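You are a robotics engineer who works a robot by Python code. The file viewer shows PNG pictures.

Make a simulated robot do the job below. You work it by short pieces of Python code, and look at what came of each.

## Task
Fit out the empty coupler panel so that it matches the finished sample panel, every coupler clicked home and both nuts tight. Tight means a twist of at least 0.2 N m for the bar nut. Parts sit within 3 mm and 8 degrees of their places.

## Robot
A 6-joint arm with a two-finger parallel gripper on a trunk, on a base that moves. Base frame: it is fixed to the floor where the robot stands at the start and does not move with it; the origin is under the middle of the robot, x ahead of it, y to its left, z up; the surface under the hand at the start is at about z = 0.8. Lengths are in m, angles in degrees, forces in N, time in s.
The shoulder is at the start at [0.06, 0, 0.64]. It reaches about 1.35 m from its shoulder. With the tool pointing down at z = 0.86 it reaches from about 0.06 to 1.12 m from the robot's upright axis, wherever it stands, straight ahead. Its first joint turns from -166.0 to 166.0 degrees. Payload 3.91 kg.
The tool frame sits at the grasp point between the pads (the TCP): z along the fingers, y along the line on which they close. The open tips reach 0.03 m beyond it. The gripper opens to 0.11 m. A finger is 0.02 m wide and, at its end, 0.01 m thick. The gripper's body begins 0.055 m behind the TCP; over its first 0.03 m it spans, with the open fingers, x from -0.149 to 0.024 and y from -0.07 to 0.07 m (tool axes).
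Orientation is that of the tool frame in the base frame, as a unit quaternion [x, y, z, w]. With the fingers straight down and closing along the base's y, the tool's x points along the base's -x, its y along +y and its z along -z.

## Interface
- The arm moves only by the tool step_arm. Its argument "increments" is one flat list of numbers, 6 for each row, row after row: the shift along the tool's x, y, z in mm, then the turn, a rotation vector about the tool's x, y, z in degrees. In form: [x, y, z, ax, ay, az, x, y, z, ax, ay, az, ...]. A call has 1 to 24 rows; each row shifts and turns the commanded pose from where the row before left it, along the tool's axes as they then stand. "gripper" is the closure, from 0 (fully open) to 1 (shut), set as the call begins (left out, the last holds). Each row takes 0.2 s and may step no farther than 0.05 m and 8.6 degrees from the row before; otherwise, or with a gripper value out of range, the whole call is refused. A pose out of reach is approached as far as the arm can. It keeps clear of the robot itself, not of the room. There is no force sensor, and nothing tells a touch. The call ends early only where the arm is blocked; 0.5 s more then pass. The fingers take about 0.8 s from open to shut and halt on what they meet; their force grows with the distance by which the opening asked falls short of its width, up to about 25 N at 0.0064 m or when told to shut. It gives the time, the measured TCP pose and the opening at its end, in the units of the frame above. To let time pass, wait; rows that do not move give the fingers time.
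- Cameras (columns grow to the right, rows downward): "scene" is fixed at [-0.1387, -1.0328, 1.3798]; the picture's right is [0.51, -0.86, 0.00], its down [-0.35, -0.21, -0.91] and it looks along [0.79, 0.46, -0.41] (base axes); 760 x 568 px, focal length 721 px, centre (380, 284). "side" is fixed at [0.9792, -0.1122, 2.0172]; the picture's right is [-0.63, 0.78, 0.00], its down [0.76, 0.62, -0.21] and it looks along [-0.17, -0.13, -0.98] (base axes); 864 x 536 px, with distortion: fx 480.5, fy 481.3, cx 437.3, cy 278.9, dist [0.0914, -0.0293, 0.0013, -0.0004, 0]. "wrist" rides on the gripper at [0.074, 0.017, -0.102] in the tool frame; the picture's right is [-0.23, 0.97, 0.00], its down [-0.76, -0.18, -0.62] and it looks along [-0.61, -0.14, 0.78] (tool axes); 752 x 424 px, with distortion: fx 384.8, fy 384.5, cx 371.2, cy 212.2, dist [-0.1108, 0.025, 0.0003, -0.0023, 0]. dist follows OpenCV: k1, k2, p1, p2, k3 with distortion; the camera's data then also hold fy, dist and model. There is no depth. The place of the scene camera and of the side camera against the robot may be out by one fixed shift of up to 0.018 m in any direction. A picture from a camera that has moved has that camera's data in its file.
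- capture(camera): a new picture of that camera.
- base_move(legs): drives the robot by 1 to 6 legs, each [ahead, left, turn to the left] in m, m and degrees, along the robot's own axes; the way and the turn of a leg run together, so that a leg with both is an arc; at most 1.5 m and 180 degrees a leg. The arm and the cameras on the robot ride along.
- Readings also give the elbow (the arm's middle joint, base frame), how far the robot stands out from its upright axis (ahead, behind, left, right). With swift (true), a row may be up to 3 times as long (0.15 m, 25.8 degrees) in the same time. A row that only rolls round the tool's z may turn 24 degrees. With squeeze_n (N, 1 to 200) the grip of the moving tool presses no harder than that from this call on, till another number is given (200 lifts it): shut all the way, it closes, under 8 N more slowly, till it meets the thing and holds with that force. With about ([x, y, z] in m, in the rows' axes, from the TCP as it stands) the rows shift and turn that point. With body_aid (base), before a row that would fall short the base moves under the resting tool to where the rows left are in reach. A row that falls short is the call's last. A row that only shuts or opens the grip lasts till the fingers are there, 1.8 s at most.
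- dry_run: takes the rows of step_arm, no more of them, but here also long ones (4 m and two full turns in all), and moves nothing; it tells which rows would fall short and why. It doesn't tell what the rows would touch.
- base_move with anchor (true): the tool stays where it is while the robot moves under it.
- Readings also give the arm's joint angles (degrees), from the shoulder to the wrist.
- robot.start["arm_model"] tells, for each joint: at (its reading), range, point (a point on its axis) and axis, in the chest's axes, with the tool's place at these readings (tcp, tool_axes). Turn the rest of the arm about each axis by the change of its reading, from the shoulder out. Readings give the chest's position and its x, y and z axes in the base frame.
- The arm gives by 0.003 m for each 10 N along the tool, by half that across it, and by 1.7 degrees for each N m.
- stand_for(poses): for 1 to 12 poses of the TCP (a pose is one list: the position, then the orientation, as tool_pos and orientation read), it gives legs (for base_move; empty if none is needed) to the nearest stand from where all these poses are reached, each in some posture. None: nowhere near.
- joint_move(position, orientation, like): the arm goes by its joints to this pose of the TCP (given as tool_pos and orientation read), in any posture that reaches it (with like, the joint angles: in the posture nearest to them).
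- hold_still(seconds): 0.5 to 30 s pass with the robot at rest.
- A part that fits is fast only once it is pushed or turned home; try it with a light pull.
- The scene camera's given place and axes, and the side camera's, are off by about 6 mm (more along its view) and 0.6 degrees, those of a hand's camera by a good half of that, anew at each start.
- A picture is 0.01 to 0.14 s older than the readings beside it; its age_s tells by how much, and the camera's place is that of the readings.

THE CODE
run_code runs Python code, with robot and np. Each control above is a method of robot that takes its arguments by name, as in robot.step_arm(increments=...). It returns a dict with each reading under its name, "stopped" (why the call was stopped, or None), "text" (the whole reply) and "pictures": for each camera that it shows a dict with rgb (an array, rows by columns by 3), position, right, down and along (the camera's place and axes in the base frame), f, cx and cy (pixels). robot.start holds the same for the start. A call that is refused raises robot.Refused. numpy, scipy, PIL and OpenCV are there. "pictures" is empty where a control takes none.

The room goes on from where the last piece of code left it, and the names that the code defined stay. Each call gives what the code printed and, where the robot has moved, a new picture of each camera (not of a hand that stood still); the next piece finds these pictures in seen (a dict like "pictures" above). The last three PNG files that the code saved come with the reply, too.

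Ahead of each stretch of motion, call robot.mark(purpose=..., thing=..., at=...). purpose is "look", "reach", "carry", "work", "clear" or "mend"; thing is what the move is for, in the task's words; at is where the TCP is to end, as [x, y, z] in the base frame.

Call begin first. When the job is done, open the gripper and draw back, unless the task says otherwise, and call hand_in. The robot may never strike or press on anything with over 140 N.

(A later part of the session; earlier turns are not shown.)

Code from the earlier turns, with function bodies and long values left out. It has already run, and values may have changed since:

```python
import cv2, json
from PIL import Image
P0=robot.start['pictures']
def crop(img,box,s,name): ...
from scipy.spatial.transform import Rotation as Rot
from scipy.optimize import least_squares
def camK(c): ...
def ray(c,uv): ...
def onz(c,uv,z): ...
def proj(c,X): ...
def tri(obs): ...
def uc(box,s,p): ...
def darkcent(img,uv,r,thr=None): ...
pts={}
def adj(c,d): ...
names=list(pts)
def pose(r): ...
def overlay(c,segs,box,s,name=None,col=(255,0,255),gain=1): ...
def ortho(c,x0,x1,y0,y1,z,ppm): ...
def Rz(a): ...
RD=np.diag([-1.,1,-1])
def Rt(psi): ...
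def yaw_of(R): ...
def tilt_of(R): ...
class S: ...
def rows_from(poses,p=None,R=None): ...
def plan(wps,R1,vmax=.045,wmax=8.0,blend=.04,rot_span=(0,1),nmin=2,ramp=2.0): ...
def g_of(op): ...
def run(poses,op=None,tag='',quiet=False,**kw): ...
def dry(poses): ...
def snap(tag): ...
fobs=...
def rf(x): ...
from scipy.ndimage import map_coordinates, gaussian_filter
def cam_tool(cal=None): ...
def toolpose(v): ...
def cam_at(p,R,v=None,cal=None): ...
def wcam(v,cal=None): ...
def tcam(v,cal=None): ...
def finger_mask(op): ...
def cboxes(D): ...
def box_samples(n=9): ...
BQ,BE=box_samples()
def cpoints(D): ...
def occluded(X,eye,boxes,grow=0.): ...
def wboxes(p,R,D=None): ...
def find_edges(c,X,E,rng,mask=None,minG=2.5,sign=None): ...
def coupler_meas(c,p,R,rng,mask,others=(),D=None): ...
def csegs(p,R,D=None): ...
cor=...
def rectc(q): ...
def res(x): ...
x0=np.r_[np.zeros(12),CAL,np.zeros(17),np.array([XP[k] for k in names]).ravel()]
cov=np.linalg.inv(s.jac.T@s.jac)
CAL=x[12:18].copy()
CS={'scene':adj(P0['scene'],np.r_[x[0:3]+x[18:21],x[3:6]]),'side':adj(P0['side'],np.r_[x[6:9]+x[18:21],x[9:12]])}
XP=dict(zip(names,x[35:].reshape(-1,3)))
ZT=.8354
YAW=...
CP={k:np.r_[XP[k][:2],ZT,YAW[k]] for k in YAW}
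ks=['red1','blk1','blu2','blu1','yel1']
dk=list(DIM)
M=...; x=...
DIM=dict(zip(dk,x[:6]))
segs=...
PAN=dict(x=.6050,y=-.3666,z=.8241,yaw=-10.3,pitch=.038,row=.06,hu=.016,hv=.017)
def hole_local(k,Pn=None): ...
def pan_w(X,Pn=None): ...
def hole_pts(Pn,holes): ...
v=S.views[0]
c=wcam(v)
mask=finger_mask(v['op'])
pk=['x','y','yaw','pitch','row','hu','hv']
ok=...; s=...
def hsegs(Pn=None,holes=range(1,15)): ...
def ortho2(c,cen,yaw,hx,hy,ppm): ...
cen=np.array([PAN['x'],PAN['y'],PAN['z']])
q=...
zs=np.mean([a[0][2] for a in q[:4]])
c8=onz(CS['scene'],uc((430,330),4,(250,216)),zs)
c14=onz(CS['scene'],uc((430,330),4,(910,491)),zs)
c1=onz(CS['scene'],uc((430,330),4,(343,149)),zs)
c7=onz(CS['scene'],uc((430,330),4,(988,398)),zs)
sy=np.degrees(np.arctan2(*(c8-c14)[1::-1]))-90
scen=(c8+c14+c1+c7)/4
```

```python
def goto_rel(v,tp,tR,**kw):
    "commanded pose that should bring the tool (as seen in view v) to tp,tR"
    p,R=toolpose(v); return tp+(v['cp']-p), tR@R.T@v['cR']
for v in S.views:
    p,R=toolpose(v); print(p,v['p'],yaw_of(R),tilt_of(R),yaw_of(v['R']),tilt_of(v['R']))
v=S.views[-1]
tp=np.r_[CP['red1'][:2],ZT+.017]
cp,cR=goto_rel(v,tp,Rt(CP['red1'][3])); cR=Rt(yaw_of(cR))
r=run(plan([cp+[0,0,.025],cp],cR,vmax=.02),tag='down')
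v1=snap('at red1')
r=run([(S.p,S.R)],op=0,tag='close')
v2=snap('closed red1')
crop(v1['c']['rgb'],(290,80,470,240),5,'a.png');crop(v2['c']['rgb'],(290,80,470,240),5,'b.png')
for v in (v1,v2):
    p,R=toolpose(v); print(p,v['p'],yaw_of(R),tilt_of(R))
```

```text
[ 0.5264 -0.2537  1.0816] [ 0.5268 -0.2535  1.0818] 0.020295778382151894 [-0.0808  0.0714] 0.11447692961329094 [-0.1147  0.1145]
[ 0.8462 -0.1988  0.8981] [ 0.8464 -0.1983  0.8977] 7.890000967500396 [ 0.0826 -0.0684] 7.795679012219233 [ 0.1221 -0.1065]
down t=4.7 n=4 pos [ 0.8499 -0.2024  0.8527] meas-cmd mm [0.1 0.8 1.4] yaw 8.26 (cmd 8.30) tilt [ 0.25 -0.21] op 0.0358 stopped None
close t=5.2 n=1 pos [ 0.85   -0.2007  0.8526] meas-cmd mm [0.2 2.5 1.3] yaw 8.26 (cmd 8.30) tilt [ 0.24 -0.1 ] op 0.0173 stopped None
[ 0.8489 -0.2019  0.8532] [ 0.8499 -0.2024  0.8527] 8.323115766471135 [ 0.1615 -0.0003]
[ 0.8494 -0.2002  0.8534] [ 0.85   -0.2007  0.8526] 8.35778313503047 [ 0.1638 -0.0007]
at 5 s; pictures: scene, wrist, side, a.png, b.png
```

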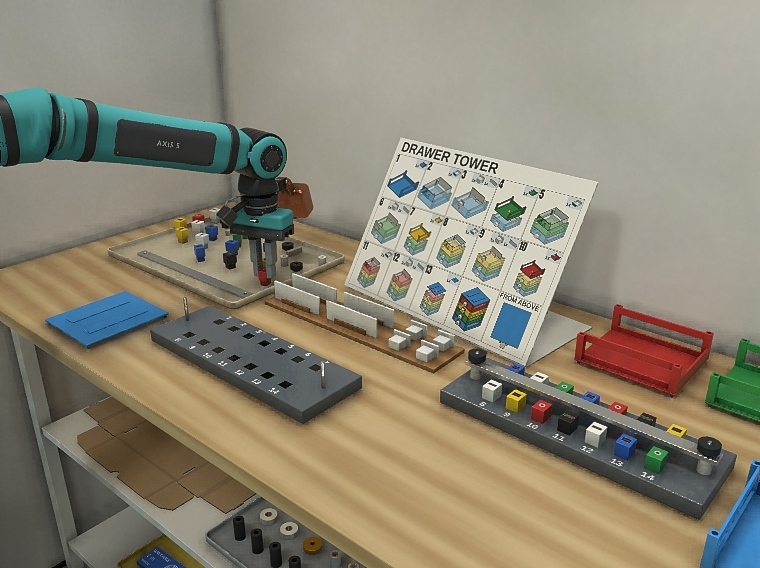

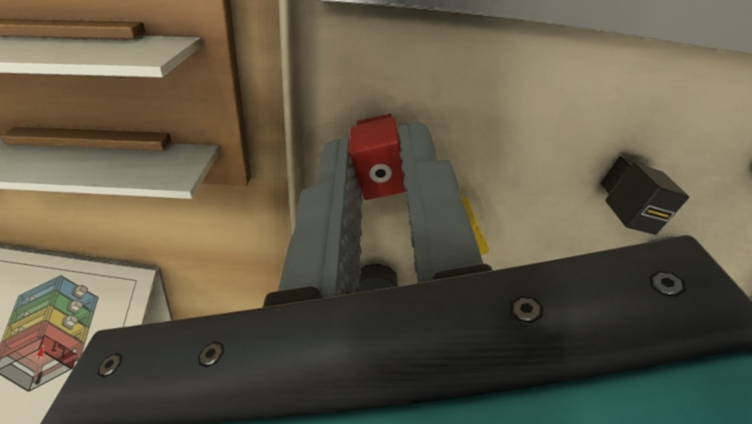

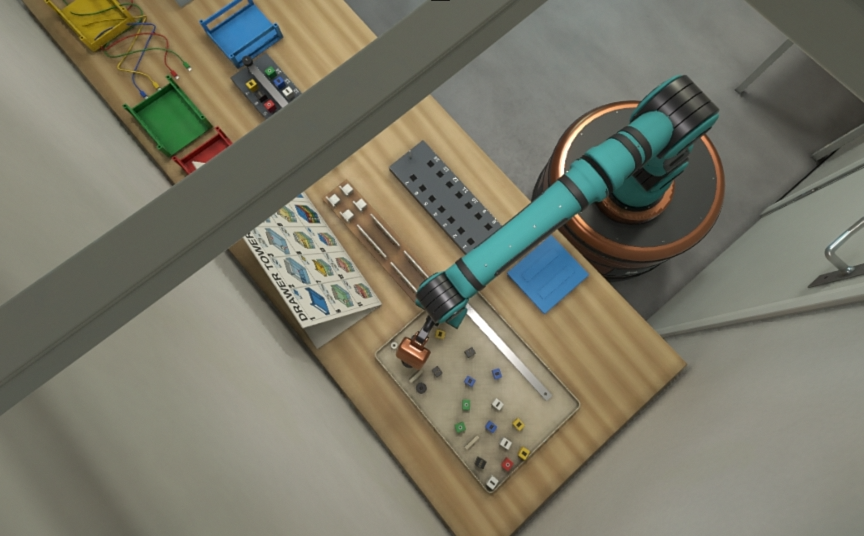

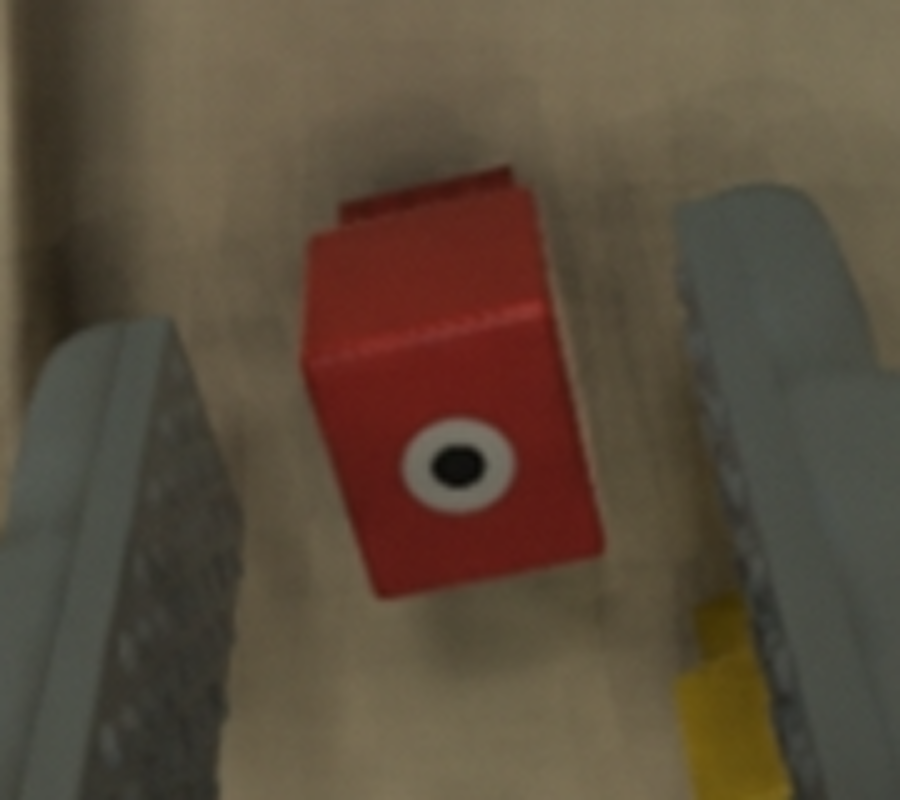

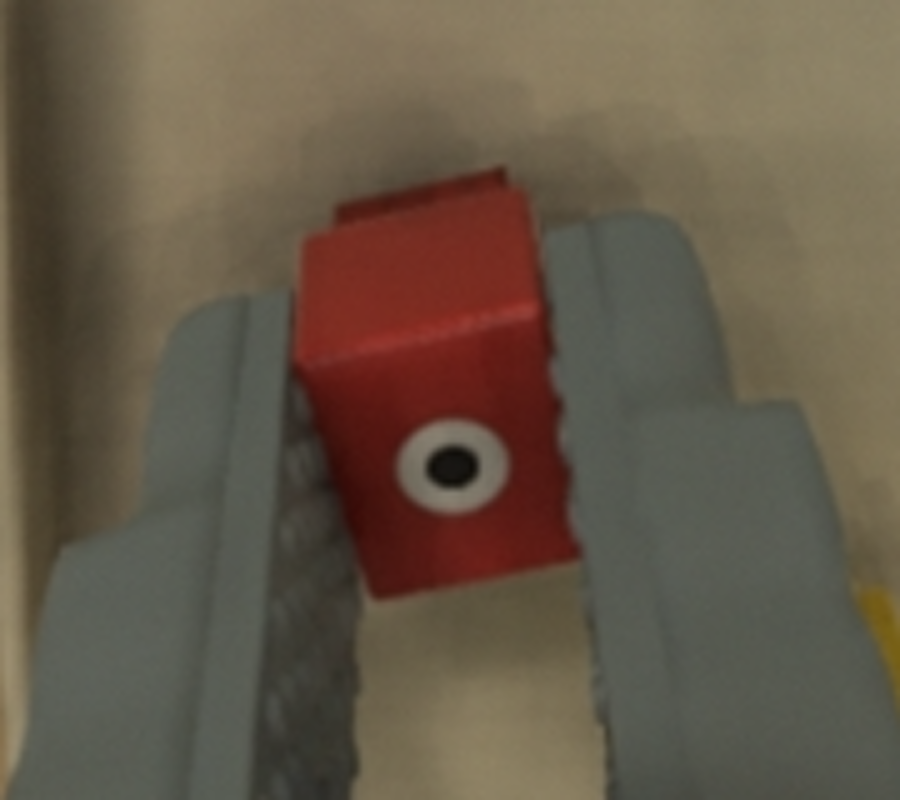

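```python
def fit_coupler(c,q,mask,others=(),rngs=(5,3,2,1.5),freez=False,D=None,verbose=False):
    q=np.array(q,float); D=D or DIM; Xo,_=cpoints(D); z0=q[2]
    for rng in rngs:
        idx,m,n,w=coupler_meas(c,q[:3],Rz(q[3]),rng,mask,others,D)
        if len(idx)<12: return q,9.,len(idx)
        def f(x): return np.r_[((proj(c,Xo[idx]@Rz(x[3]).T+x[:3])-m)*n).sum(1)*w,(x[2]-z0)/(.01 if freez else 1e-5)]
        s=least_squares(f,q,x_scale=[.001,.001,.001,1],loss='soft_l1',f_scale=.3); q=s.x
    return q,float(np.sqrt(np.mean(s.fun[:-1]**2))),len(idx)
def others_of(k): return [b for kk in CP if kk!=k for b in wboxes(CP[kk][:3],Rz(CP[kk][3]))]
for v in S.views[1:4]:
    c=wcam(v);mask=finger_mask(v['op'])
    print(v['tag'],[ (k,)+fit_coupler(c,CP[k],mask,others_of(k)) for k in('red1','blk1')])
a=v1['c']['rgb'][0:200,0:280].astype(np.float32).mean(2);b=v2['c']['rgb'][0:200,0:280].astype(np.float32).mean(2)
print(cv2.phaseCorrelate(a,b))
for i in range(3):
    r=robot.capture(camera='wrist'); print(r['pictures']['wrist']['position'],r['pictures']['wrist']['right'],r.get('tool_pos'),r['text'][:100])
```

```text
hover red1 [('red1', array([ 0.8485, -0.2022,  0.8354,  8.1934]), 0.5040600560355498, 90), ('blk1', array([  0.8776,  -0.0884,   0.8354, -21.4412]), 0.4032753845927747, 104)]
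at red1 [('red1', array([ 0.849 , -0.2014,  0.8354,  8.1857]), 0.5163160970699799, 94), ('blk1', array([  0.8782,  -0.0872,   0.8354, -21.5596]), 0.4007167199951293, 97)]
closed red1 [('red1', array([ 0.8496, -0.2   ,  0.8354,  9.7506]), 0.35303845551998114, 42), ('blk1', array([  0.8787,  -0.0866,   0.8354, -21.4114]), 0.47414579723349276, 99)]
((-0.857477827183942, 0.2102615171726825), 0.7972075740496317)
[ 0.7733 -0.1945  0.9552] [0.0842 0.9964 0.0047] None taken
[ 0.7733 -0.1945  0.9552] [0.0842 0.9964 0.0047] None taken
[ 0.7733 -0.1945  0.9552] [0.0842 0.9964 0.0047] None taken
at 5 s; pictures: none, as the robot has not moved
```

```python
PSI=PAN['yaw']
h=pan_w(hole_local(5)); hov=h+[0,0,.0475+.012]
robot.mark(purpose='carry',thing='red coupler to hole 5',at=[float(a) for a in h+[0,0,.037]])
ps=plan([np.r_[S.p[:2],.94],np.r_[hov[:2],.94],hov],Rt(PSI),blend=.05,rot_span=(.1,.85))
r=run(ps,tag='hover h5')
v=snap('hover h5')
c=wcam(v)
overlay(c,hsegs(),(200,20,560,240),4,'a.png',col=(0,255,0),gain=1.4)
```

```text
hover h5 t=8.0 n=11 pos [ 0.6269 -0.4088  0.8854] meas-cmd mm [-1.2  1.   1.8] yaw -10.21 (cmd -10.39) tilt [ 0.23 -0.02] op 0.0173 stopped None
at 8 s; pictures: scene, wrist, side, a.png
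```

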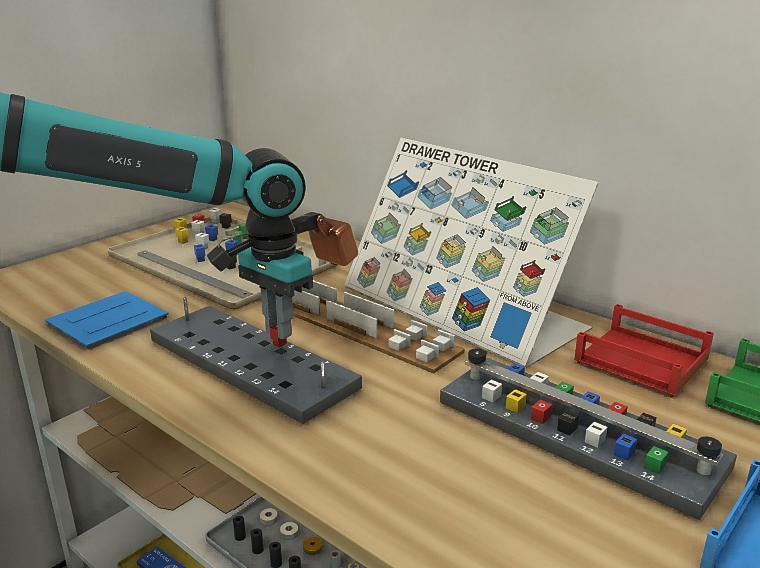

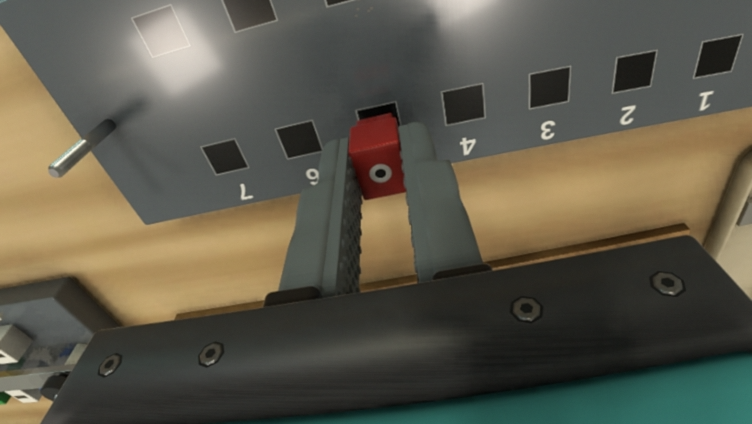

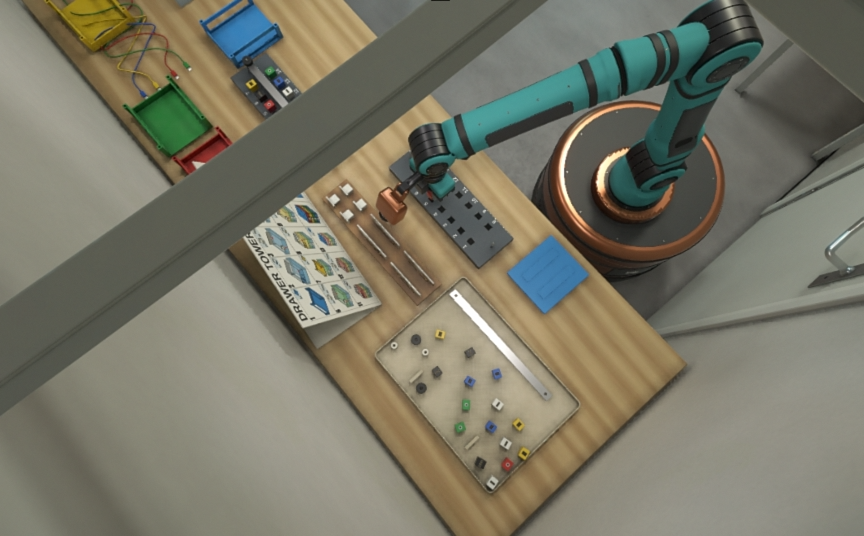

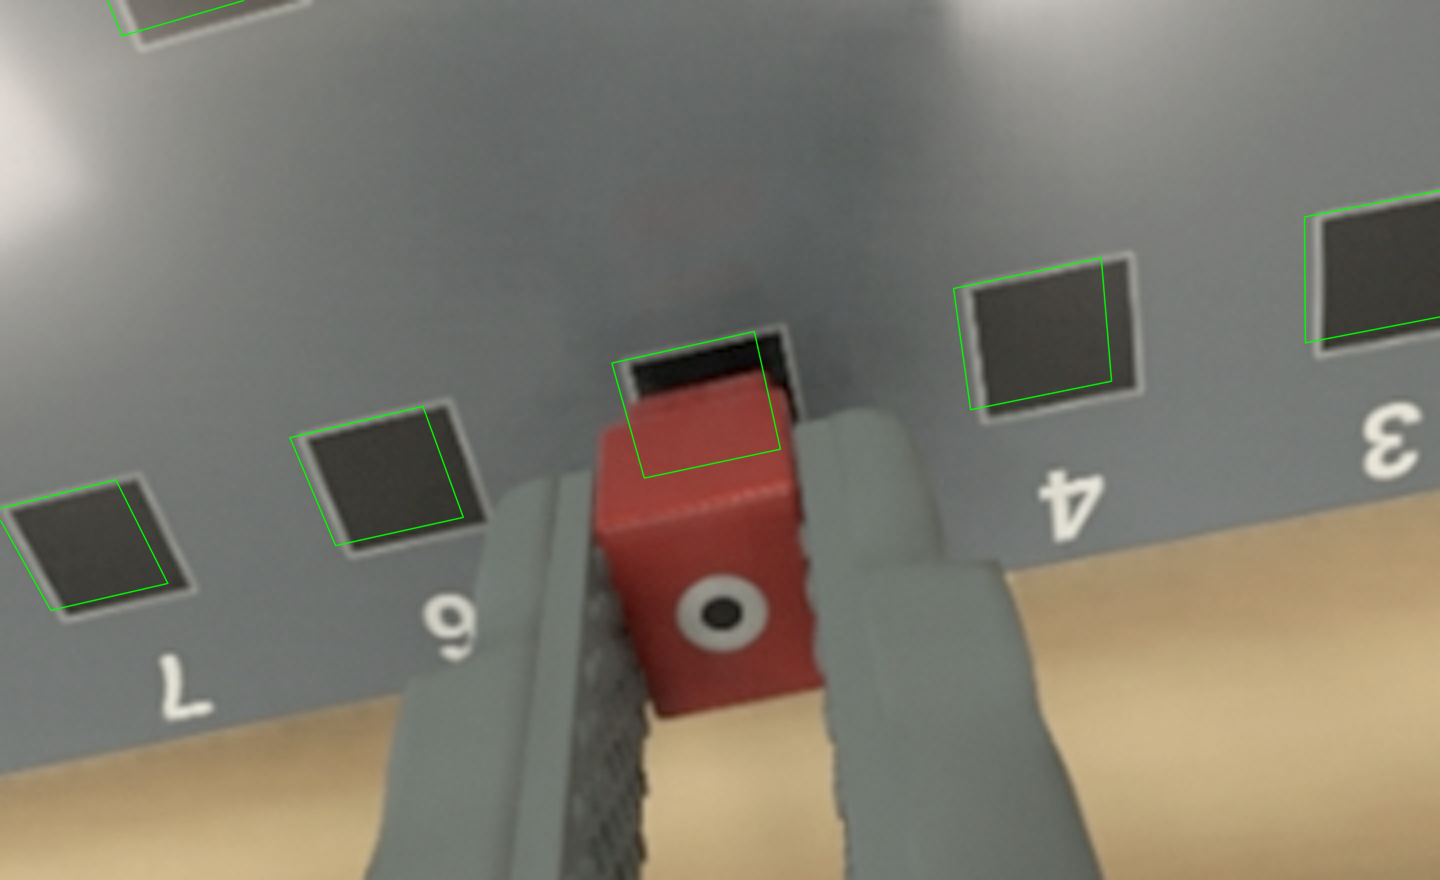

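```python
FILLED={}
def adjtool(p,R,x): return p+x[:3], Rot.from_rotvec(x[3:6]).as_matrix()@R
def held_mask(v,hp,hR):
    m=finger_mask(v['op']); ct=cam_tool()
    X=np.vstack(csegs(hp,hR)); cv2.fillConvexPoly(m,cv2.convexHull(np.round(proj(ct,X)).astype(np.int32)),1)
    return cv2.dilate(m,np.ones((3,3),np.uint8))
def fit_panel_view(v,mask,rngs=(7,4,2,1.5),fit_dims=False,srot=.002,verbose=True):
    "tool pose in the panel's world, from the hole outlines"
    p0,R0=toolpose(v); x=np.zeros(8); holes=[k for k in range(1,15) if k not in FILLED]
    occ=[b for k in FILLED for b in wboxes(pan_w(hole_local(k))+[0,0,DIM['bh']],Rz(PAN['yaw']))]
    def mk(x):
        Pn=dict(PAN);Pn['hu']+=x[6];Pn['hv']+=x[7]; return cam_at(*adjtool(p0,R0,x),v),Pn
    for rng in rngs:
        c,Pn=mk(x); X,E=hole_pts(Pn,holes); ok,m,n,w=find_edges(c,X,E,rng,mask,minG=6)
        ok&=~occluded(X,c['position'],occ,.001)&((X-c['position'])@c['along']>.05)
        def f(x):
            c,Pn=mk(x); X,_=hole_pts(Pn,holes)
            return np.r_[(((proj(c,X)-m)*n).sum(1)*w)[ok],x[:3]/.003*.3,x[3:6]/srot*.3,x[6:]/(.002 if fit_dims else 1e-5)*.3]
        s=least_squares(f,x,x_scale=.001,loss='soft_l1',f_scale=.3); x=s.x
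    if verbose: print('panel fit d',x*1000,'rms %.2f n %d'%(np.sqrt(np.mean(s.fun[:-8]**2)),ok.sum()))
    return adjtool(p0,R0,x)+(x,)
HR0=RD.copy()  # coupler axes in tool frame for grip A (long axis along tool x)
v=S.views[-1]
mask=held_mask(v,np.array([0,0,.0175]),HR0)
p,R,x=fit_panel_view(v,mask,fit_dims=True,srot=.01)
print(p,yaw_of(R),tilt_of(R),'cmd',v['cp'])
p,R,x=fit_panel_view(v,mask,fit_dims=True,srot=.001)
print(p,yaw_of(R),tilt_of(R),'cmd',v['cp'])
crop(v['c']['rgb'],(335,90,425,210),9,'a.png')
crop(v['c']['rgb'],(430,70,500,135),12,'b.png')
```

```text
panel fit d [-1.3811 -2.1581 -0.2849  0.7872 -2.0721  1.7162  0.7943  0.6872] rms 0.13 n 158
[ 0.6264 -0.4102  0.8855] -10.123866869249818 [ 0.214  -0.0325] cmd [ 0.6281 -0.4098  0.8836]
panel fit d [-1.3065 -2.1441 -0.2928  0.809  -0.9139  1.5364  0.801   0.6799] rms 0.13 n 158
[ 0.6264 -0.4102  0.8855] -10.134151067276397 [0.2152 0.0338] cmd [ 0.6281 -0.4098  0.8836]
at 8 s; pictures: a.png, b.png
```

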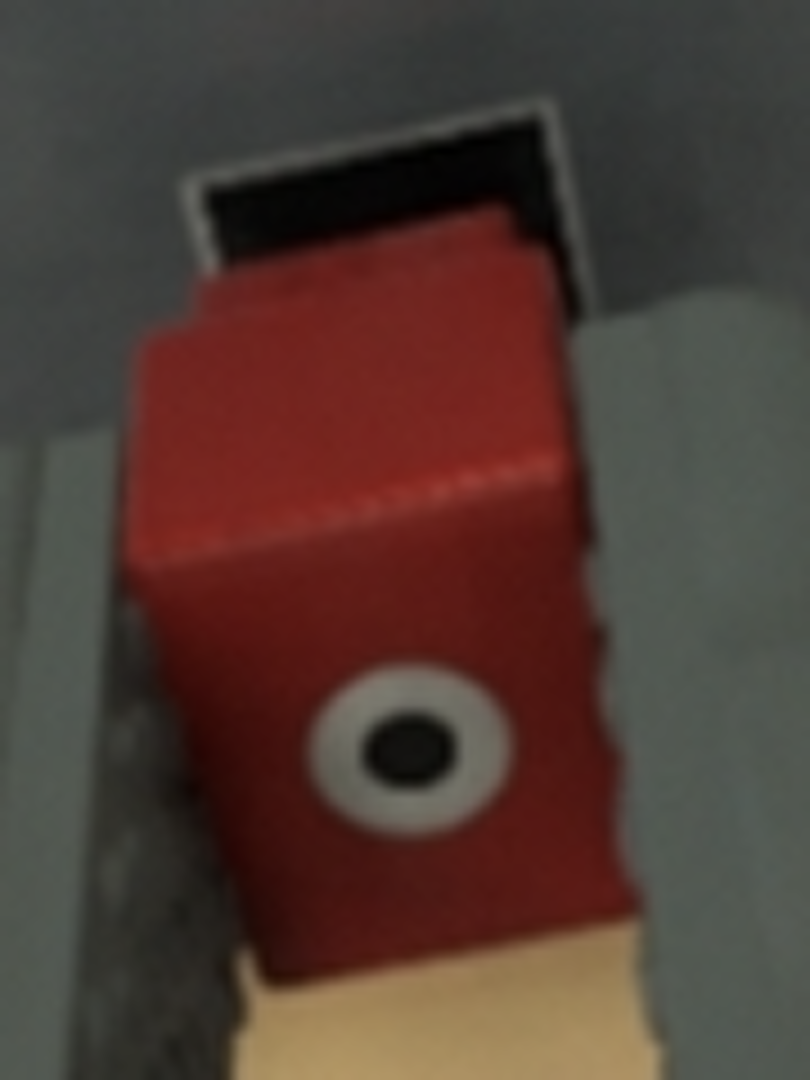

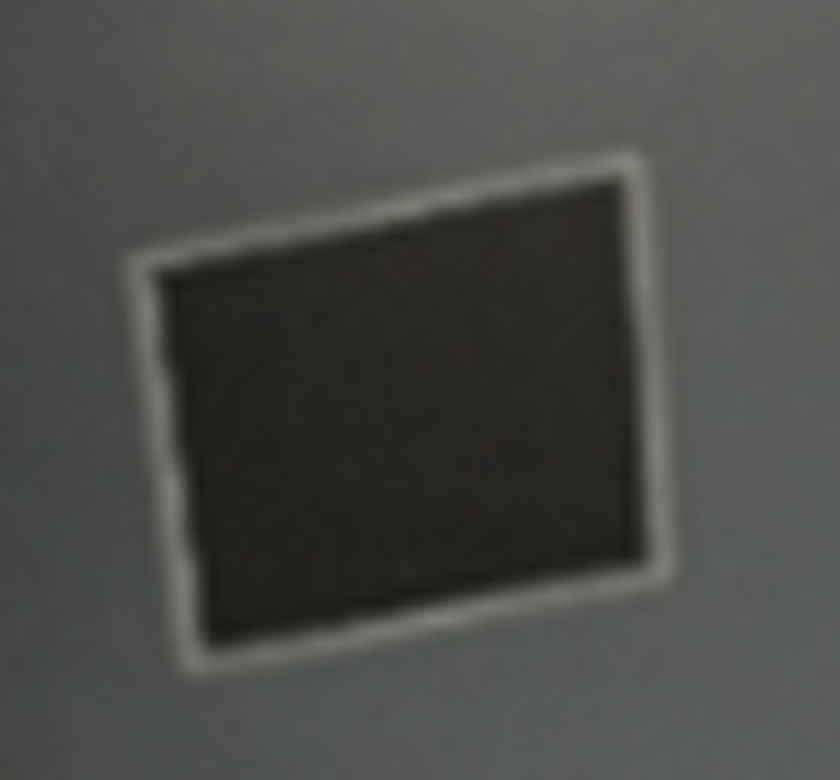

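```python
PAN['hu']+=.0008;PAN['hv']+=.0007
DIM.update(r=.0006,rf=.0003)
BA=np.zeros_like(BQ);BB=np.zeros_like(BQ)
for i,(q,e) in enumerate(zip(BQ,BE)):
    o=[a for a in range(3) if e[a]==0]; BA[i,o[0]]=q[o[0]];BB[i,o[1]]=q[o[1]]
def cpts(D,eye_o):
    out=[];sil=[]
    for (c,h),r in zip(cboxes(D),(D['r'],D['rf'])):
        P=c+BQ*h; C=P-r*(BA+BB); n=np.cross(BE,eye_o-P); n/=np.linalg.norm(n,axis=1)[:,None]; n*=np.sign((n*(BA+BB)).sum(1))[:,None]
        s=((n*BA).sum(1)>=0)&((n*BB).sum(1)>=0)
        out.append(C+r*np.where(s[:,None],n,(BA+BB)/2**.5)); sil.append(s)
    return np.vstack(out),np.concatenate(sil)
def cworld(c,p,R,D): return cpts(D,R.T@(c['position']-p))[0]@R.T+p
def coupler_meas(c,p,R,rng,mask,others=(),D=None):
    D=D or DIM; Xo,Eo=cpoints(D); Xs=Xo@R.T+p; eye=np.array(c['position']); Xr,sil=cpts(D,R.T@(eye-p))
    vis=~occluded(Xs,eye,wboxes(p,R,D),-1e-4)&~occluded(Xs,eye,list(others),.0005)
    nb=len(BQ); vis[nb:]&=~occluded(Xs[nb:],eye,wboxes(p,R,D)[:1],.0003)
    ok,m,n,w=find_edges(c,Xr@R.T+p,Eo@R.T,rng,mask); w=w*np.where(sil,1,.3); idx=np.where(ok&vis)[0]
    return idx,m[idx],n[idx],w[idx]
def fit_coupler(c,q,mask,others=(),rngs=(5,3,2,1.5),sz=1e-5,D=None,R0=np.eye(3),syaw=100):
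    q=np.array(q,float); D=D or DIM; q0=q.copy()
    for rng in rngs:
        idx,m,n,w=coupler_meas(c,q[:3],Rz(q[3])@R0,rng,mask,others,D)
        if len(idx)<12: return q,9.,len(idx)
        def f(x): return np.r_[((proj(c,cworld(c,x[:3],Rz(x[3])@R0,D)[idx])-m)*n).sum(1)*w,(x[2]-q0[2])/sz*.3,(x[3]-q0[3])/syaw*.3]
        s=least_squares(f,q,x_scale=[.001,.001,.001,1],loss='soft_l1',f_scale=.3); q=s.x
    return q,round(float(np.sqrt(np.mean(s.fun[:-2]**2))),2),len(idx)
dk=list(DIM); items=[(1,k) for k in['red1','blk1','blu2','blu1']]+[(2,'red1'),(2,'blk1'),(3,'blk1')]
cams={i:wcam(S.views[i]) for i in(1,2,3)}; masks={i:finger_mask(S.views[i]['op']) for i in(1,2,3)}
Q=[fit_coupler(cams[i],CP[k],masks[i],others_of(k))[0] for i,k in items]
x=np.r_[[DIM[k] for k in dk],np.concatenate([q*[1,1,1,.001] for q in Q])]; nd=len(dk)
for rng in(2,1.5,1.5):
    D=dict(zip(dk,x[:nd])); qs=x[nd:].reshape(-1,4)
    M=[coupler_meas(cams[i],q[:3],Rz(q[3]*1000),rng,masks[i],others_of(k),D) for (i,k),q in zip(items,qs)]
    def f(x):
        D=dict(zip(dk,x[:nd])); r=[]
        for (i,k),q,(idx,m,n,w) in zip(items,x[nd:].reshape(-1,4),M):
            r+=list(((proj(cams[i],cworld(cams[i],q[:3],Rz(q[3]*1000),D)[idx])-m)*n).sum(1)*w)+[(q[2]-ZT)/.0005*.3]
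        return np.array(r)
    s=least_squares(f,x,x_scale=.001,loss='soft_l1',f_scale=.3); x=s.x
print({k:round(float(a)*1000,2) for k,a in zip(dk,x[:nd])},np.sqrt(np.mean(s.fun**2))); print(x[nd:].reshape(-1,4)*[1,1,1,1000])
DIM=dict(zip(dk,x[:nd]))
def fboxes(op): return [(np.array([0,sg*(op/2+.0003+.005),0]),np.array([.01,.005,.03]),np.eye(3)) for sg in(-1,1)]
def fit_held(v,z,yaw=0,sz=1e-5,x0=0.,syaw=1):
    return fit_coupler(tcam(v),[x0,0,z,yaw],None,fboxes(v['op']),rngs=(4,2.5,1.5,1.5),sz=sz,R0=HR0,syaw=syaw)
for i in(2,3,4):
    print(S.views[i]['tag'],fit_held(S.views[i],.0178),fit_held(S.views[i],.0178,sz=.01))
q=fit_held(S.views[4],.0178)[0]
overlay(tcam(S.views[4]),csegs(q[:3],Rz(q[3])@HR0),(335,90,425,210),9,'a.png',col=(0,255,0),gain=1.4)
```

```text
{'bu': 16.94, 'bv': 20.89, 'bh': 18.97, 'fu': 13.73, 'fv': 14.93, 'fh': 10.12, 'r': -0.92, 'rf': -1.64} 0.3102824544357855
[[  0.8481  -0.2023   0.836    8.3032]
 [  0.8779  -0.0881   0.8348 -20.7665]
 [  0.9318  -0.0471   0.8342  99.444 ]
 [  0.8759  -0.0094   0.8363  55.8631]
 [  0.8487  -0.2014   0.8358   8.4106]
 [  0.8782  -0.0872   0.8354 -20.519 ]
 [  0.8788  -0.0864   0.8352 -20.4059]]
at red1 (array([-0.0001,  0.0004,  0.0178, -0.1745]), 0.36, 94) (array([ 0.0002,  0.0004,  0.0174, -0.1444]), 0.35, 94)
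closed red1 (array([-0.0001,  0.    ,  0.0178, -0.5176]), 0.18, 56) (array([ 0.0001,  0.0001,  0.0174, -0.5495]), 0.2, 65)
hover h5 (array([ 0.    ,  0.    ,  0.0178, -0.6661]), 0.3, 56) (array([ 0.0008,  0.0002,  0.0165, -0.548 ]), 0.22, 67)
at 8 s; pictures: a.png
```

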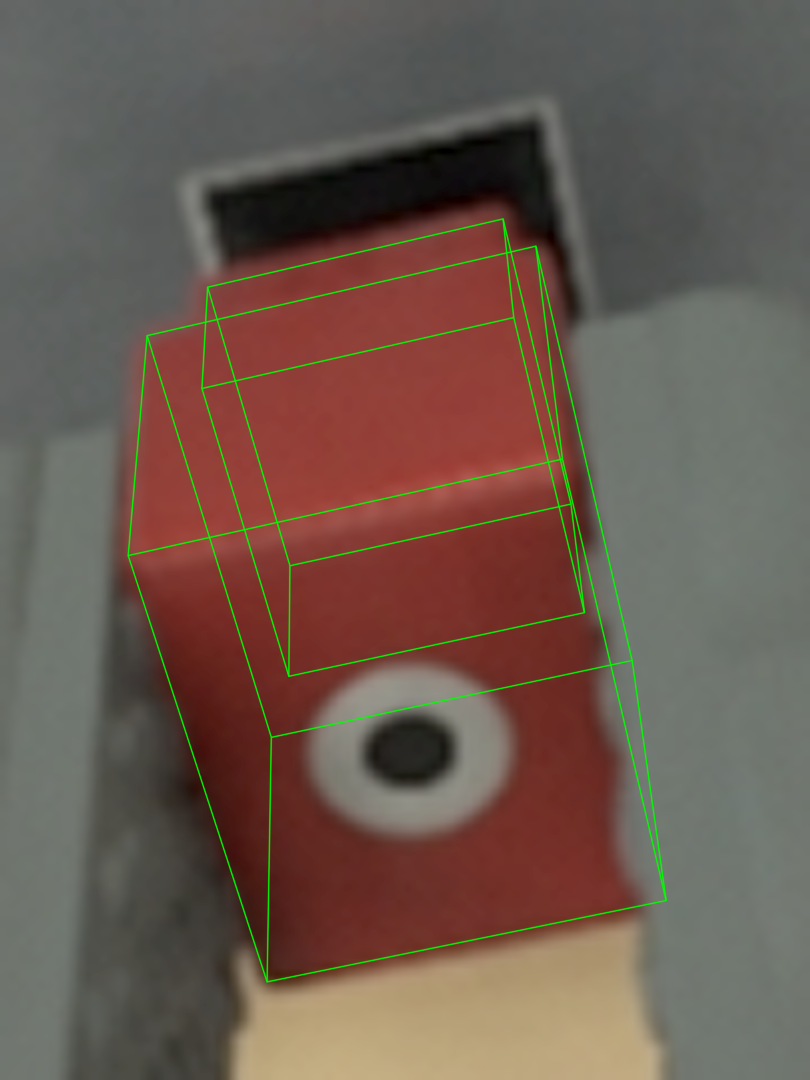

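```python
GAM=1.0
def find_edges(c,X,E,rng,mask=None,minG=2.5,sign=None):
    img=c['rgb'].astype(np.float32)
    uv=proj(c,X).reshape(-1,2); t=proj(c,X+E*1e-4).reshape(-1,2)-uv; t/=np.linalg.norm(t,axis=1)[:,None]+1e-12
    n=np.c_[-t[:,1],t[:,0]]
    ss=np.arange(-rng-2,rng+2.01,.25); tt=np.array([-1.5,-.75,0,.75,1.5])
    G=uv[:,None,None,:]+n[:,None,None,:]*ss[None,:,None,None]+t[:,None,None,:]*tt[None,None,:,None]
    lin=(img/255)**GAM
    pl=np.stack([map_coordinates(lin[...,k],[G[...,1],G[...,0]],order=1,mode='nearest').mean(2) for k in range(3)],-1)
    pr=255*pl**(1/GAM)
    g=np.linalg.norm(pr[:,6:]-pr[:,:-6],axis=2)/1.5; gl=np.linalg.norm(pl[:,6:]-pl[:,:-6],axis=2); sm=ss[3:-3]
    w=g*np.exp(-.5*(sm/(rng*.8))**2)
    pk=np.zeros_like(g,bool); pk[:,1:-1]=(gl[:,1:-1]>=gl[:,:-2])&(gl[:,1:-1]>=gl[:,2:])
    j=np.argmax(w*pk,1); i=np.arange(len(X)); ok=pk[i,j]&(g[i,j]>minG)
    off=np.zeros(len(X))
    for a in i[ok]:
        lo,hi=max(j[a]-5,0),min(j[a]+6,len(sm)); ww=np.clip(gl[a,lo:hi]-.6*gl[a,j[a]],0,None); off[a]=(ww*sm[lo:hi]).sum()/(ww.sum()+1e-12)
    m=uv+n*off[:,None]; h,wd=img.shape[:2]
    ok&=(uv[:,0]>4)&(uv[:,0]<wd-5)&(uv[:,1]>4)&(uv[:,1]<h-5)
    if mask is not None:
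        for q in (uv,m): ok&=mask[np.clip(np.nan_to_num(np.round(q[:,1])).astype(int),0,h-1),np.clip(np.nan_to_num(np.round(q[:,0])).astype(int),0,wd-1)]==0
    return ok,m,n,np.clip(g[i,j]/15,.2,1)
RES={}
for GAM in(1.0,1.6,2.2):
    DIM=dict(bu=.018,bv=.022,bh=.020,fu=.0145,fv=.016,fh=.010,r=.0008,rf=.0004)
    dk=list(DIM)[:6]; nd=6
    Q=[fit_coupler(cams[i],CP[k],masks[i],others_of(k))[0] for i,k in items]
    x=np.r_[[DIM[k] for k in dk],np.concatenate([q*[1,1,1,.001] for q in Q])]
    for rng in(2,1.5,1.5):
        D={**DIM,**dict(zip(dk,x[:nd]))}; qs=x[nd:].reshape(-1,4)
        M=[coupler_meas(cams[i],q[:3],Rz(q[3]*1000),rng,masks[i],others_of(k),D) for (i,k),q in zip(items,qs)]
        def f(x):
            D={**DIM,**dict(zip(dk,x[:nd]))}; r=[]
            for (i,k),q,(idx,m,n,w) in zip(items,x[nd:].reshape(-1,4),M):
                r+=list(((proj(cams[i],cworld(cams[i],q[:3],Rz(q[3]*1000),D)[idx])-m)*n).sum(1)*w)+[(q[2]-ZT)/.0003*.3]
            return np.array(r)
        s=least_squares(f,x,x_scale=.001,loss='soft_l1',f_scale=.3); x=s.x
    print(GAM,{k:round(float(a)*1000,2) for k,a in zip(dk,x[:nd])},np.sqrt(np.mean(s.fun**2))); print(x[nd:].reshape(-1,4)*[1,1,1,1000])
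    RES[GAM]={**DIM,**dict(zip(dk,x[:nd]))}
    DIM=RES[GAM]
    for i in(2,3,4): print(S.views[i]['tag'],fit_held(S.views[i],.0178),fit_held(S.views[i],.0178,sz=.01))
```

```text
1.0 {'bu': 17.55, 'bv': 21.83, 'bh': 20.18, 'fu': 14.49, 'fv': 15.95, 'fh': 10.29} 0.3620510193733747
[[  0.8485  -0.2024   0.8355   8.2858]
 [  0.8782  -0.0879   0.835  -20.686 ]
 [  0.9314  -0.0474   0.8352  99.2902]
 [  0.8767  -0.0078   0.8354  56.7427]
 [  0.8493  -0.2015   0.8354   8.2831]
 [  0.8783  -0.0872   0.8359 -21.1389]
 [  0.879   -0.0864   0.8356 -20.8339]]
at red1 (array([-0.0005,  0.0002,  0.0178, -0.0269]), 0.41, 94) (array([-0.0005,  0.0002,  0.0178, -0.0277]), 0.41, 94)
closed red1 (array([-0.0004, -0.0001,  0.0178, -0.6607]), 0.23, 52) (array([-0.0003, -0.0001,  0.0176, -0.66  ]), 0.23, 52)
hover h5 (array([-0.0004, -0.0001,  0.0178, -0.6681]), 0.34, 52) (array([ 0.0003,  0.    ,  0.0166, -0.5606]), 0.26, 58)
1.6 {'bu': 17.68, 'bv': 21.92, 'bh': 20.07, 'fu': 14.59, 'fv': 16.05, 'fh': 10.53} 0.35079661051142047
[[  0.8487  -0.2024   0.8354   8.4083]
 [  0.8781  -0.088    0.8352 -20.7774]
 [  0.9314  -0.0474   0.8352  99.1634]
 [  0.8767  -0.0078   0.8354  56.6144]
 [  0.8494  -0.2015   0.8353   8.2732]
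 [  0.8783  -0.0872   0.8359 -21.2068]
 [  0.879   -0.0863   0.8356 -20.821 ]]
at red1 (array([-0.0005,  0.0002,  0.0178, -0.0084]), 0.41, 94) (array([-0.0005,  0.0002,  0.0179, -0.0175]), 0.41, 94)
closed red1 (array([-0.0005, -0.0001,  0.0178, -0.5585]), 0.22, 52) (array([-0.0004, -0.0001,  0.0177, -0.6581]), 0.21, 52)
hover h5 (array([-0.0005, -0.0002,  0.0178, -0.455 ]), 0.27, 52) (array([-0.0003, -0.0001,  0.0174, -0.4798]), 0.25, 58)
2.2 {'bu': 17.79, 'bv': 22.02, 'bh': 20.01, 'fu': 14.73, 'fv': 16.15, 'fh': 10.69} 0.33881995473017545
[[  0.8488  -0.2024   0.8354   8.3691]
 [  0.8781  -0.0881   0.8353 -20.8478]
 [  0.9315  -0.0473   0.8351  98.6055]
 [  0.8767  -0.0078   0.8355  56.5121]
 [  0.8494  -0.2015   0.8353   8.2389]
 [  0.8783  -0.0872   0.8359 -21.3061]
 [  0.879   -0.0863   0.8356 -20.9512]]
at red1 (array([-0.0005,  0.0002,  0.0178,  0.0298]), 0.41, 94) (array([-0.0006,  0.0002,  0.018 ,  0.0155]), 0.41, 94)
closed red1 (array([-0.0005, -0.0001,  0.0178, -0.4711]), 0.23, 52) (array([-0.0006, -0.0001,  0.0179, -0.4724]), 0.23, 52)
hover h5 (array([-0.0006, -0.0002,  0.0178, -0.4498]), 0.24, 46) (array([-0.0007, -0.0002,  0.018 , -0.4412]), 0.24, 46)
at 8 s; pictures: none, as the robot has not moved
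```

```python
GAM=2.2; DIM=dict(bu=.0179,bv=.022,bh=.020,fu=.0147,fv=.0161,fh=.0106,r=.0008,rf=.0004)
v=S.views[-1]
p,R,x=fit_panel_view(v,held_mask(v,np.array([0,0,.0178]),HR0),fit_dims=True); PAN['hu']+=x[6];PAN['hv']+=x[7]; print(PAN['hu'],PAN['hv'])
def rel_to_hole(v,k,q,verbose=True):
    "offset of the held coupler's seat (body underside) from hole k, in world axes; yaw error"
    hp,hR=q[:3],Rz(q[3])@HR0
    p,R,x=fit_panel_view(v,held_mask(v,hp,hR),verbose=verbose)
    W=R@hR; foot=p+R@hp+W@[0,0,-DIM['bh']-DIM['fh']]
    d=foot-pan_w(hole_local(k)); dy=(np.degrees(np.arctan2(W[1,0],W[0,0]))-PAN['yaw']+90)%180-90
    if verbose: print('foot-hole mm',np.round(d*1000,2),'yaw err %.2f'%dy,'tilt',np.round(tilt_of(R),2),'tool-cmd',np.round((p-v['cp'])*1000,2))
    return d,dy,p,R
HQ=np.array([-.0005,-.0001,.0178,0])
d,dy,p,R=rel_to_hole(v,5,HQ)
cp=S.p-d+[0,0,.002]
r=run(plan([cp],Rt(yaw_of(S.R)-dy),vmax=.008),tag='low')
v=snap('low h5'); d,dy,p,R=rel_to_hole(v,5,HQ); print(fit_held(v,.0178))
crop(v['c']['rgb'],(335,90,425,210),9,'a.png')
```

```text
panel fit d [-1.3008 -2.1355 -0.2864  0.7372 -0.7846  1.5162  0.1711  0.1665] rms 0.09 n 157
0.017048960096130845 0.01548626014439385
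panel fit d [-1.2988 -2.1364 -0.2878  0.7496 -0.77    1.5272 -0.     -0.0002] rms 0.09 n 157
foot-hole mm [-1.25 -0.37 13.02] yaw err 0.25 tilt [0.21 0.04] tool-cmd [-1.68 -0.36  1.92]
low t=8.8 n=2 pos [ 0.627  -0.4074  0.8743] meas-cmd mm [-2.4  2.   1.7] yaw -10.78 (cmd -10.64) tilt [0.12 0.1 ] op 0.0173 stopped None
panel fit d [-0.2615 -1.408   0.0927  1.4383 -0.0273 -0.2252  0.0017  0.0045] rms 0.10 n 147
foot-hole mm [ 0.21 -0.1   1.67] yaw err -0.26 tilt [0.26 0.02] tool-cmd [-1.49 -0.5   1.59]
(array([ 0.0002,  0.0004,  0.0178, -2.5596]), 1.05, 58)
at 9 s; pictures: scene, wrist, side, a.png
```

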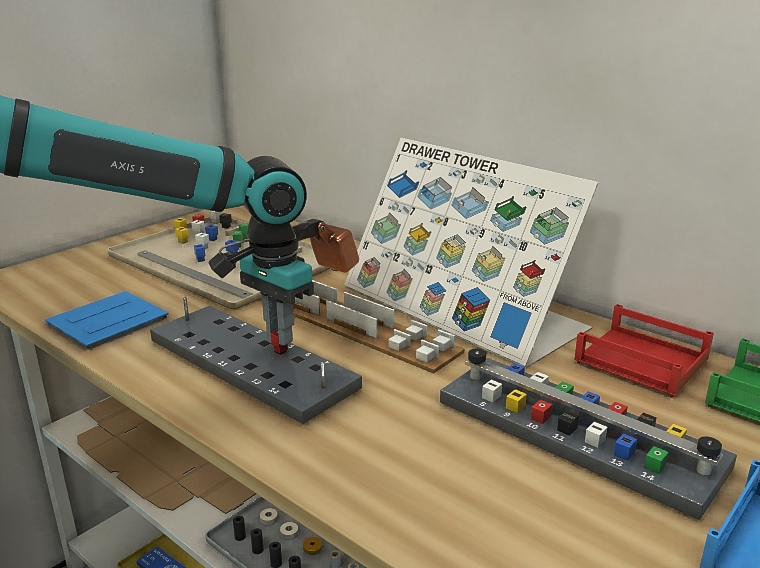

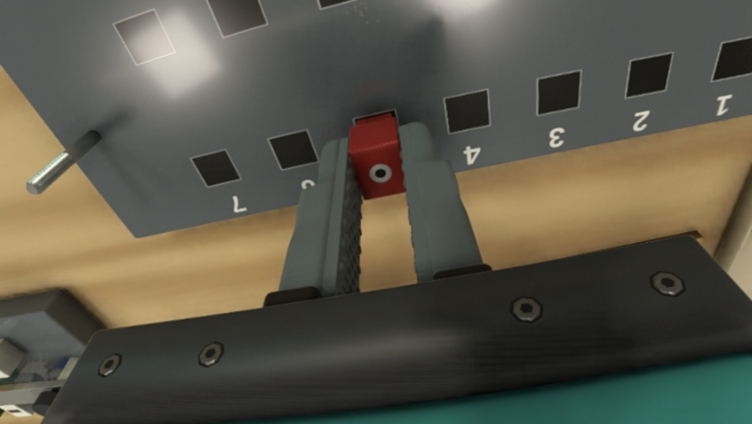

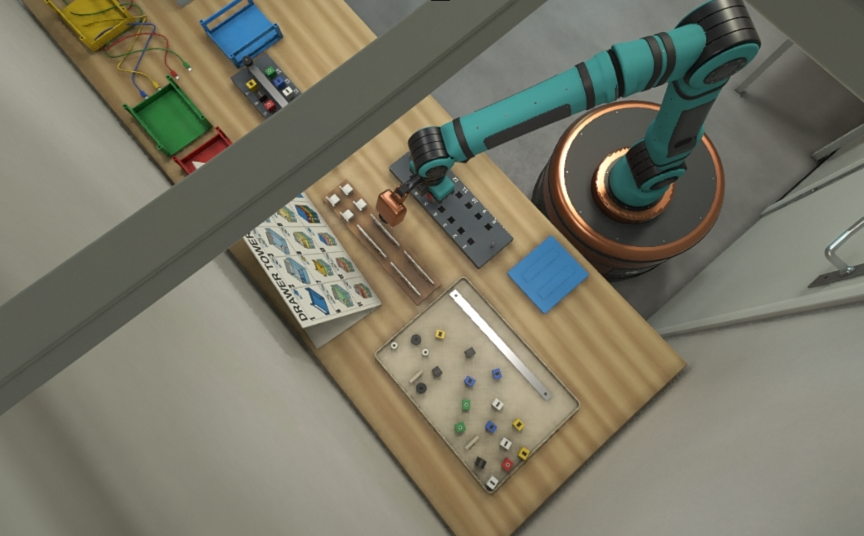

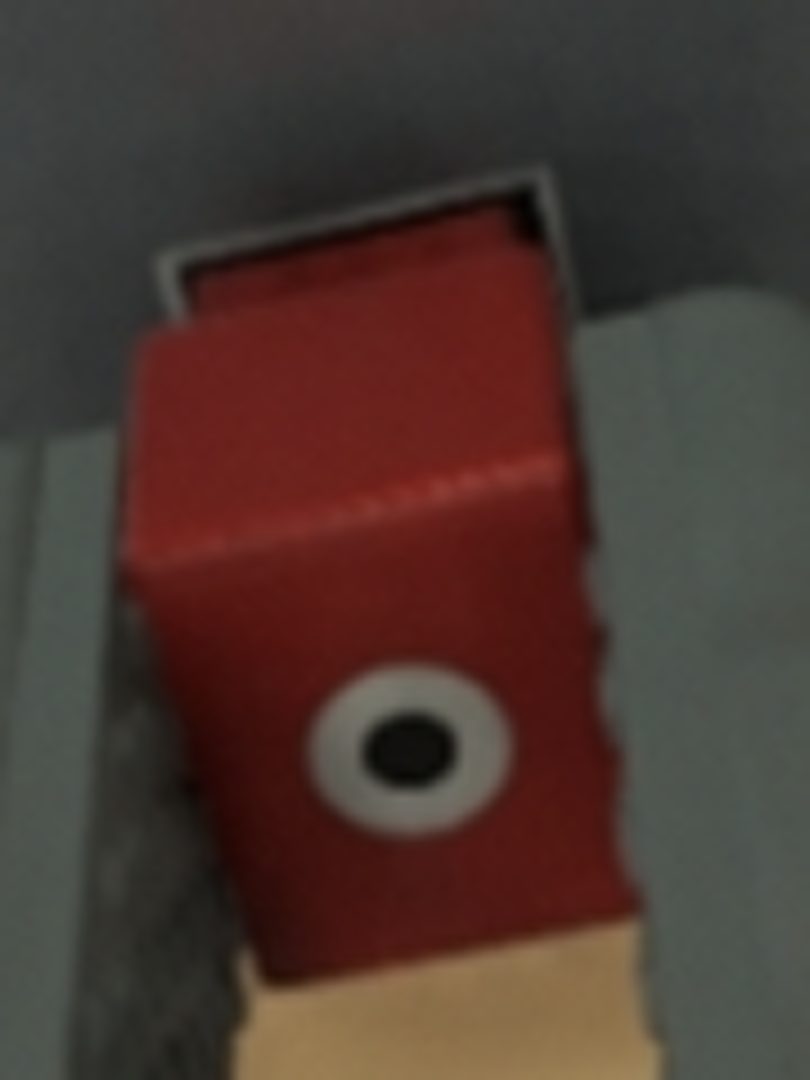

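```python
robot.mark(purpose='work',thing='press red coupler into hole 5',at=[float(a) for a in pan_w(hole_local(5))+[0,0,.0378]])
r=run(plan([S.p+[-.0002,.0001,-.006]],S.R,vmax=.004),tag='in')
v=snap('in h5'); d,dy,p,R=rel_to_hole(v,5,HQ); print(fit_held(v,.0178))
crop(v['c']['rgb'],(335,90,425,210),9,'a.png')
```

```text
in t=9.4 n=2 pos [ 0.6282 -0.4068  0.8716] meas-cmd mm [-1.   2.5  5. ] yaw -10.78 (cmd -10.64) tilt [0.01 0.11] op 0.0173 stopped None
panel fit d [-0.8566 -1.5827  0.176   3.932  -0.3229  0.7557  0.0016  0.0052] rms 0.11 n 140
foot-hole mm [ 0.23 -0.02 -1.57] yaw err -0.27 tilt [0.21 0.03] tool-cmd [-1.26 -0.48  4.35]
(array([-0.0005, -0.    ,  0.0178, -0.8515]), 0.31, 52)
at 9 s; pictures: scene, wrist, side, a.png
```

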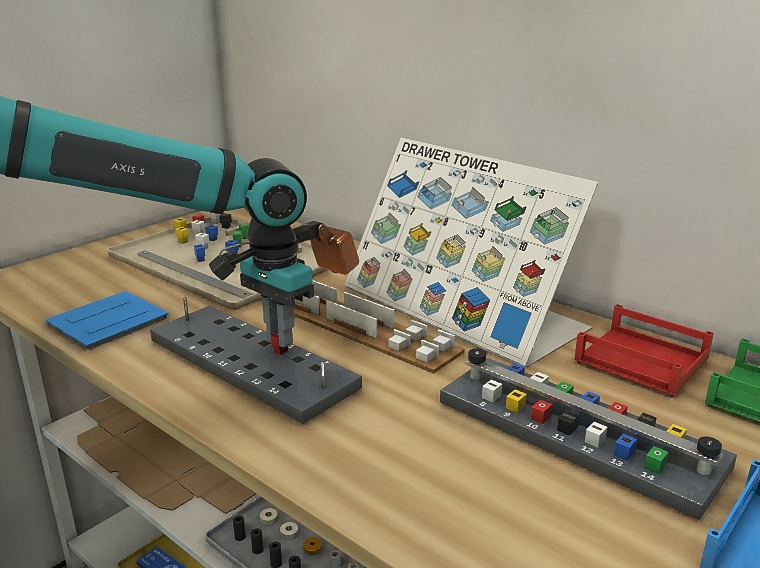

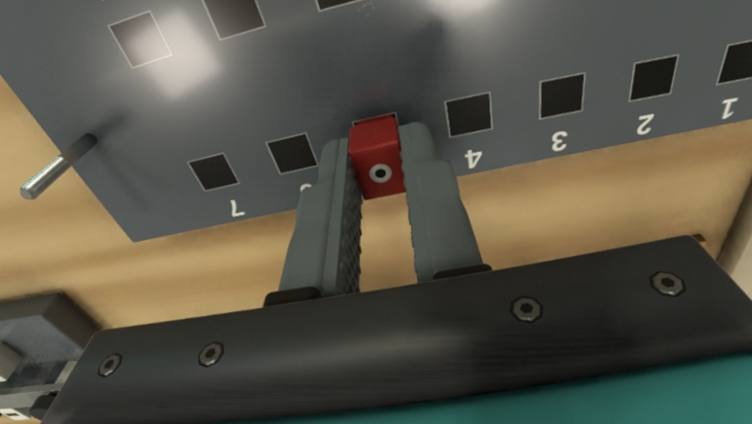

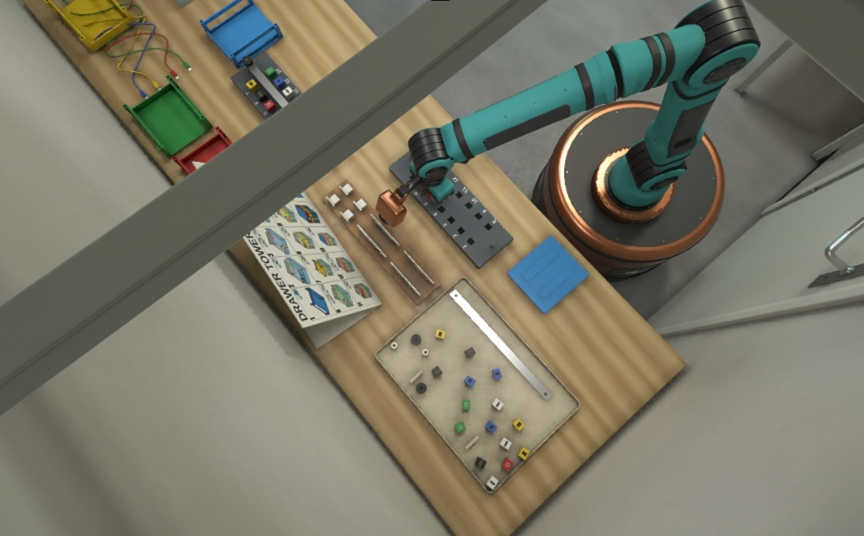

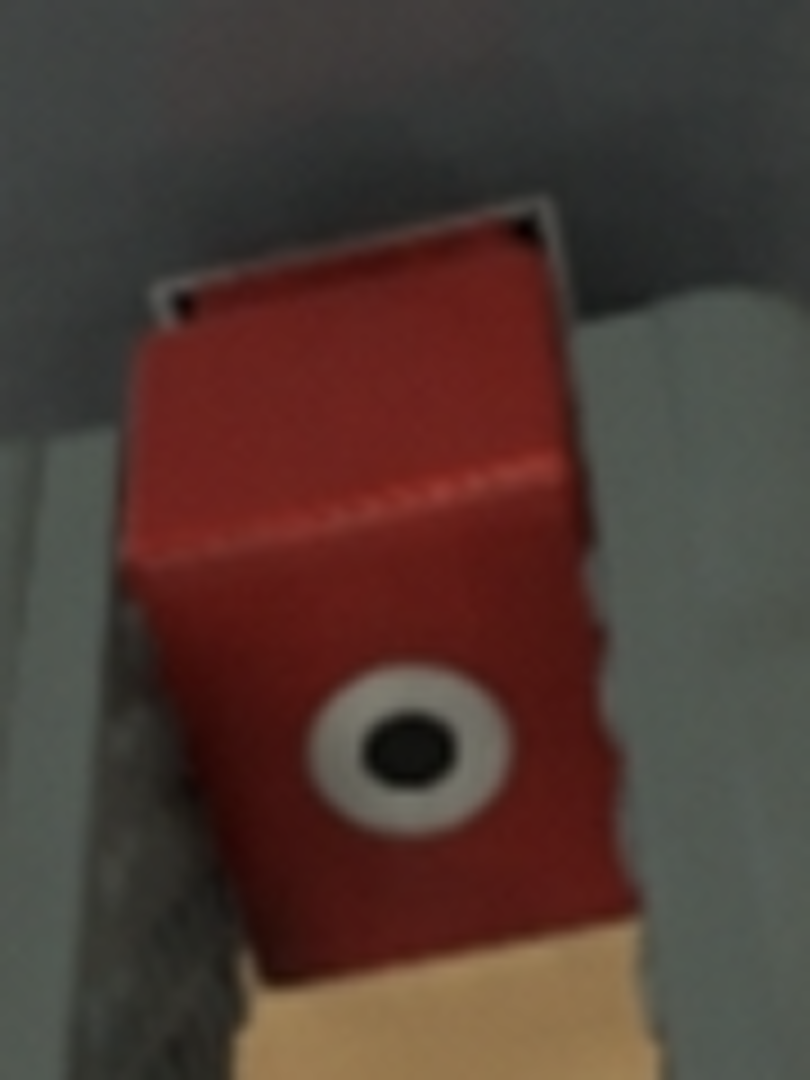

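```python
r=run(plan([S.p+[0,0,-.004]],S.R,vmax=.004),tag='in')
v=snap('in h5'); d,dy,p,R=rel_to_hole(v,5,HQ); print(fit_held(v,.0178))
crop(v['c']['rgb'],(335,90,425,210),9,'a.png')
```

```text
in t=9.9 n=2 pos [ 0.6283 -0.4066  0.8712] meas-cmd mm [-0.9  2.7  8.6] yaw -10.78 (cmd -10.64) tilt [0. 0.] op 0.0173 stopped None
panel fit d [-0.895  -1.4659  0.1235  3.0818 -0.4403  0.6202  0.0017  0.005 ] rms 0.10 n 140
foot-hole mm [ 0.31  0.17 -1.93] yaw err -0.27 tilt [0.17 0.02] tool-cmd [-1.2  -0.25  7.99]
(array([-0.0005, -0.0001,  0.0178, -0.8378]), 0.2, 52)
at 10 s; pictures: scene, wrist, side, a.png
```

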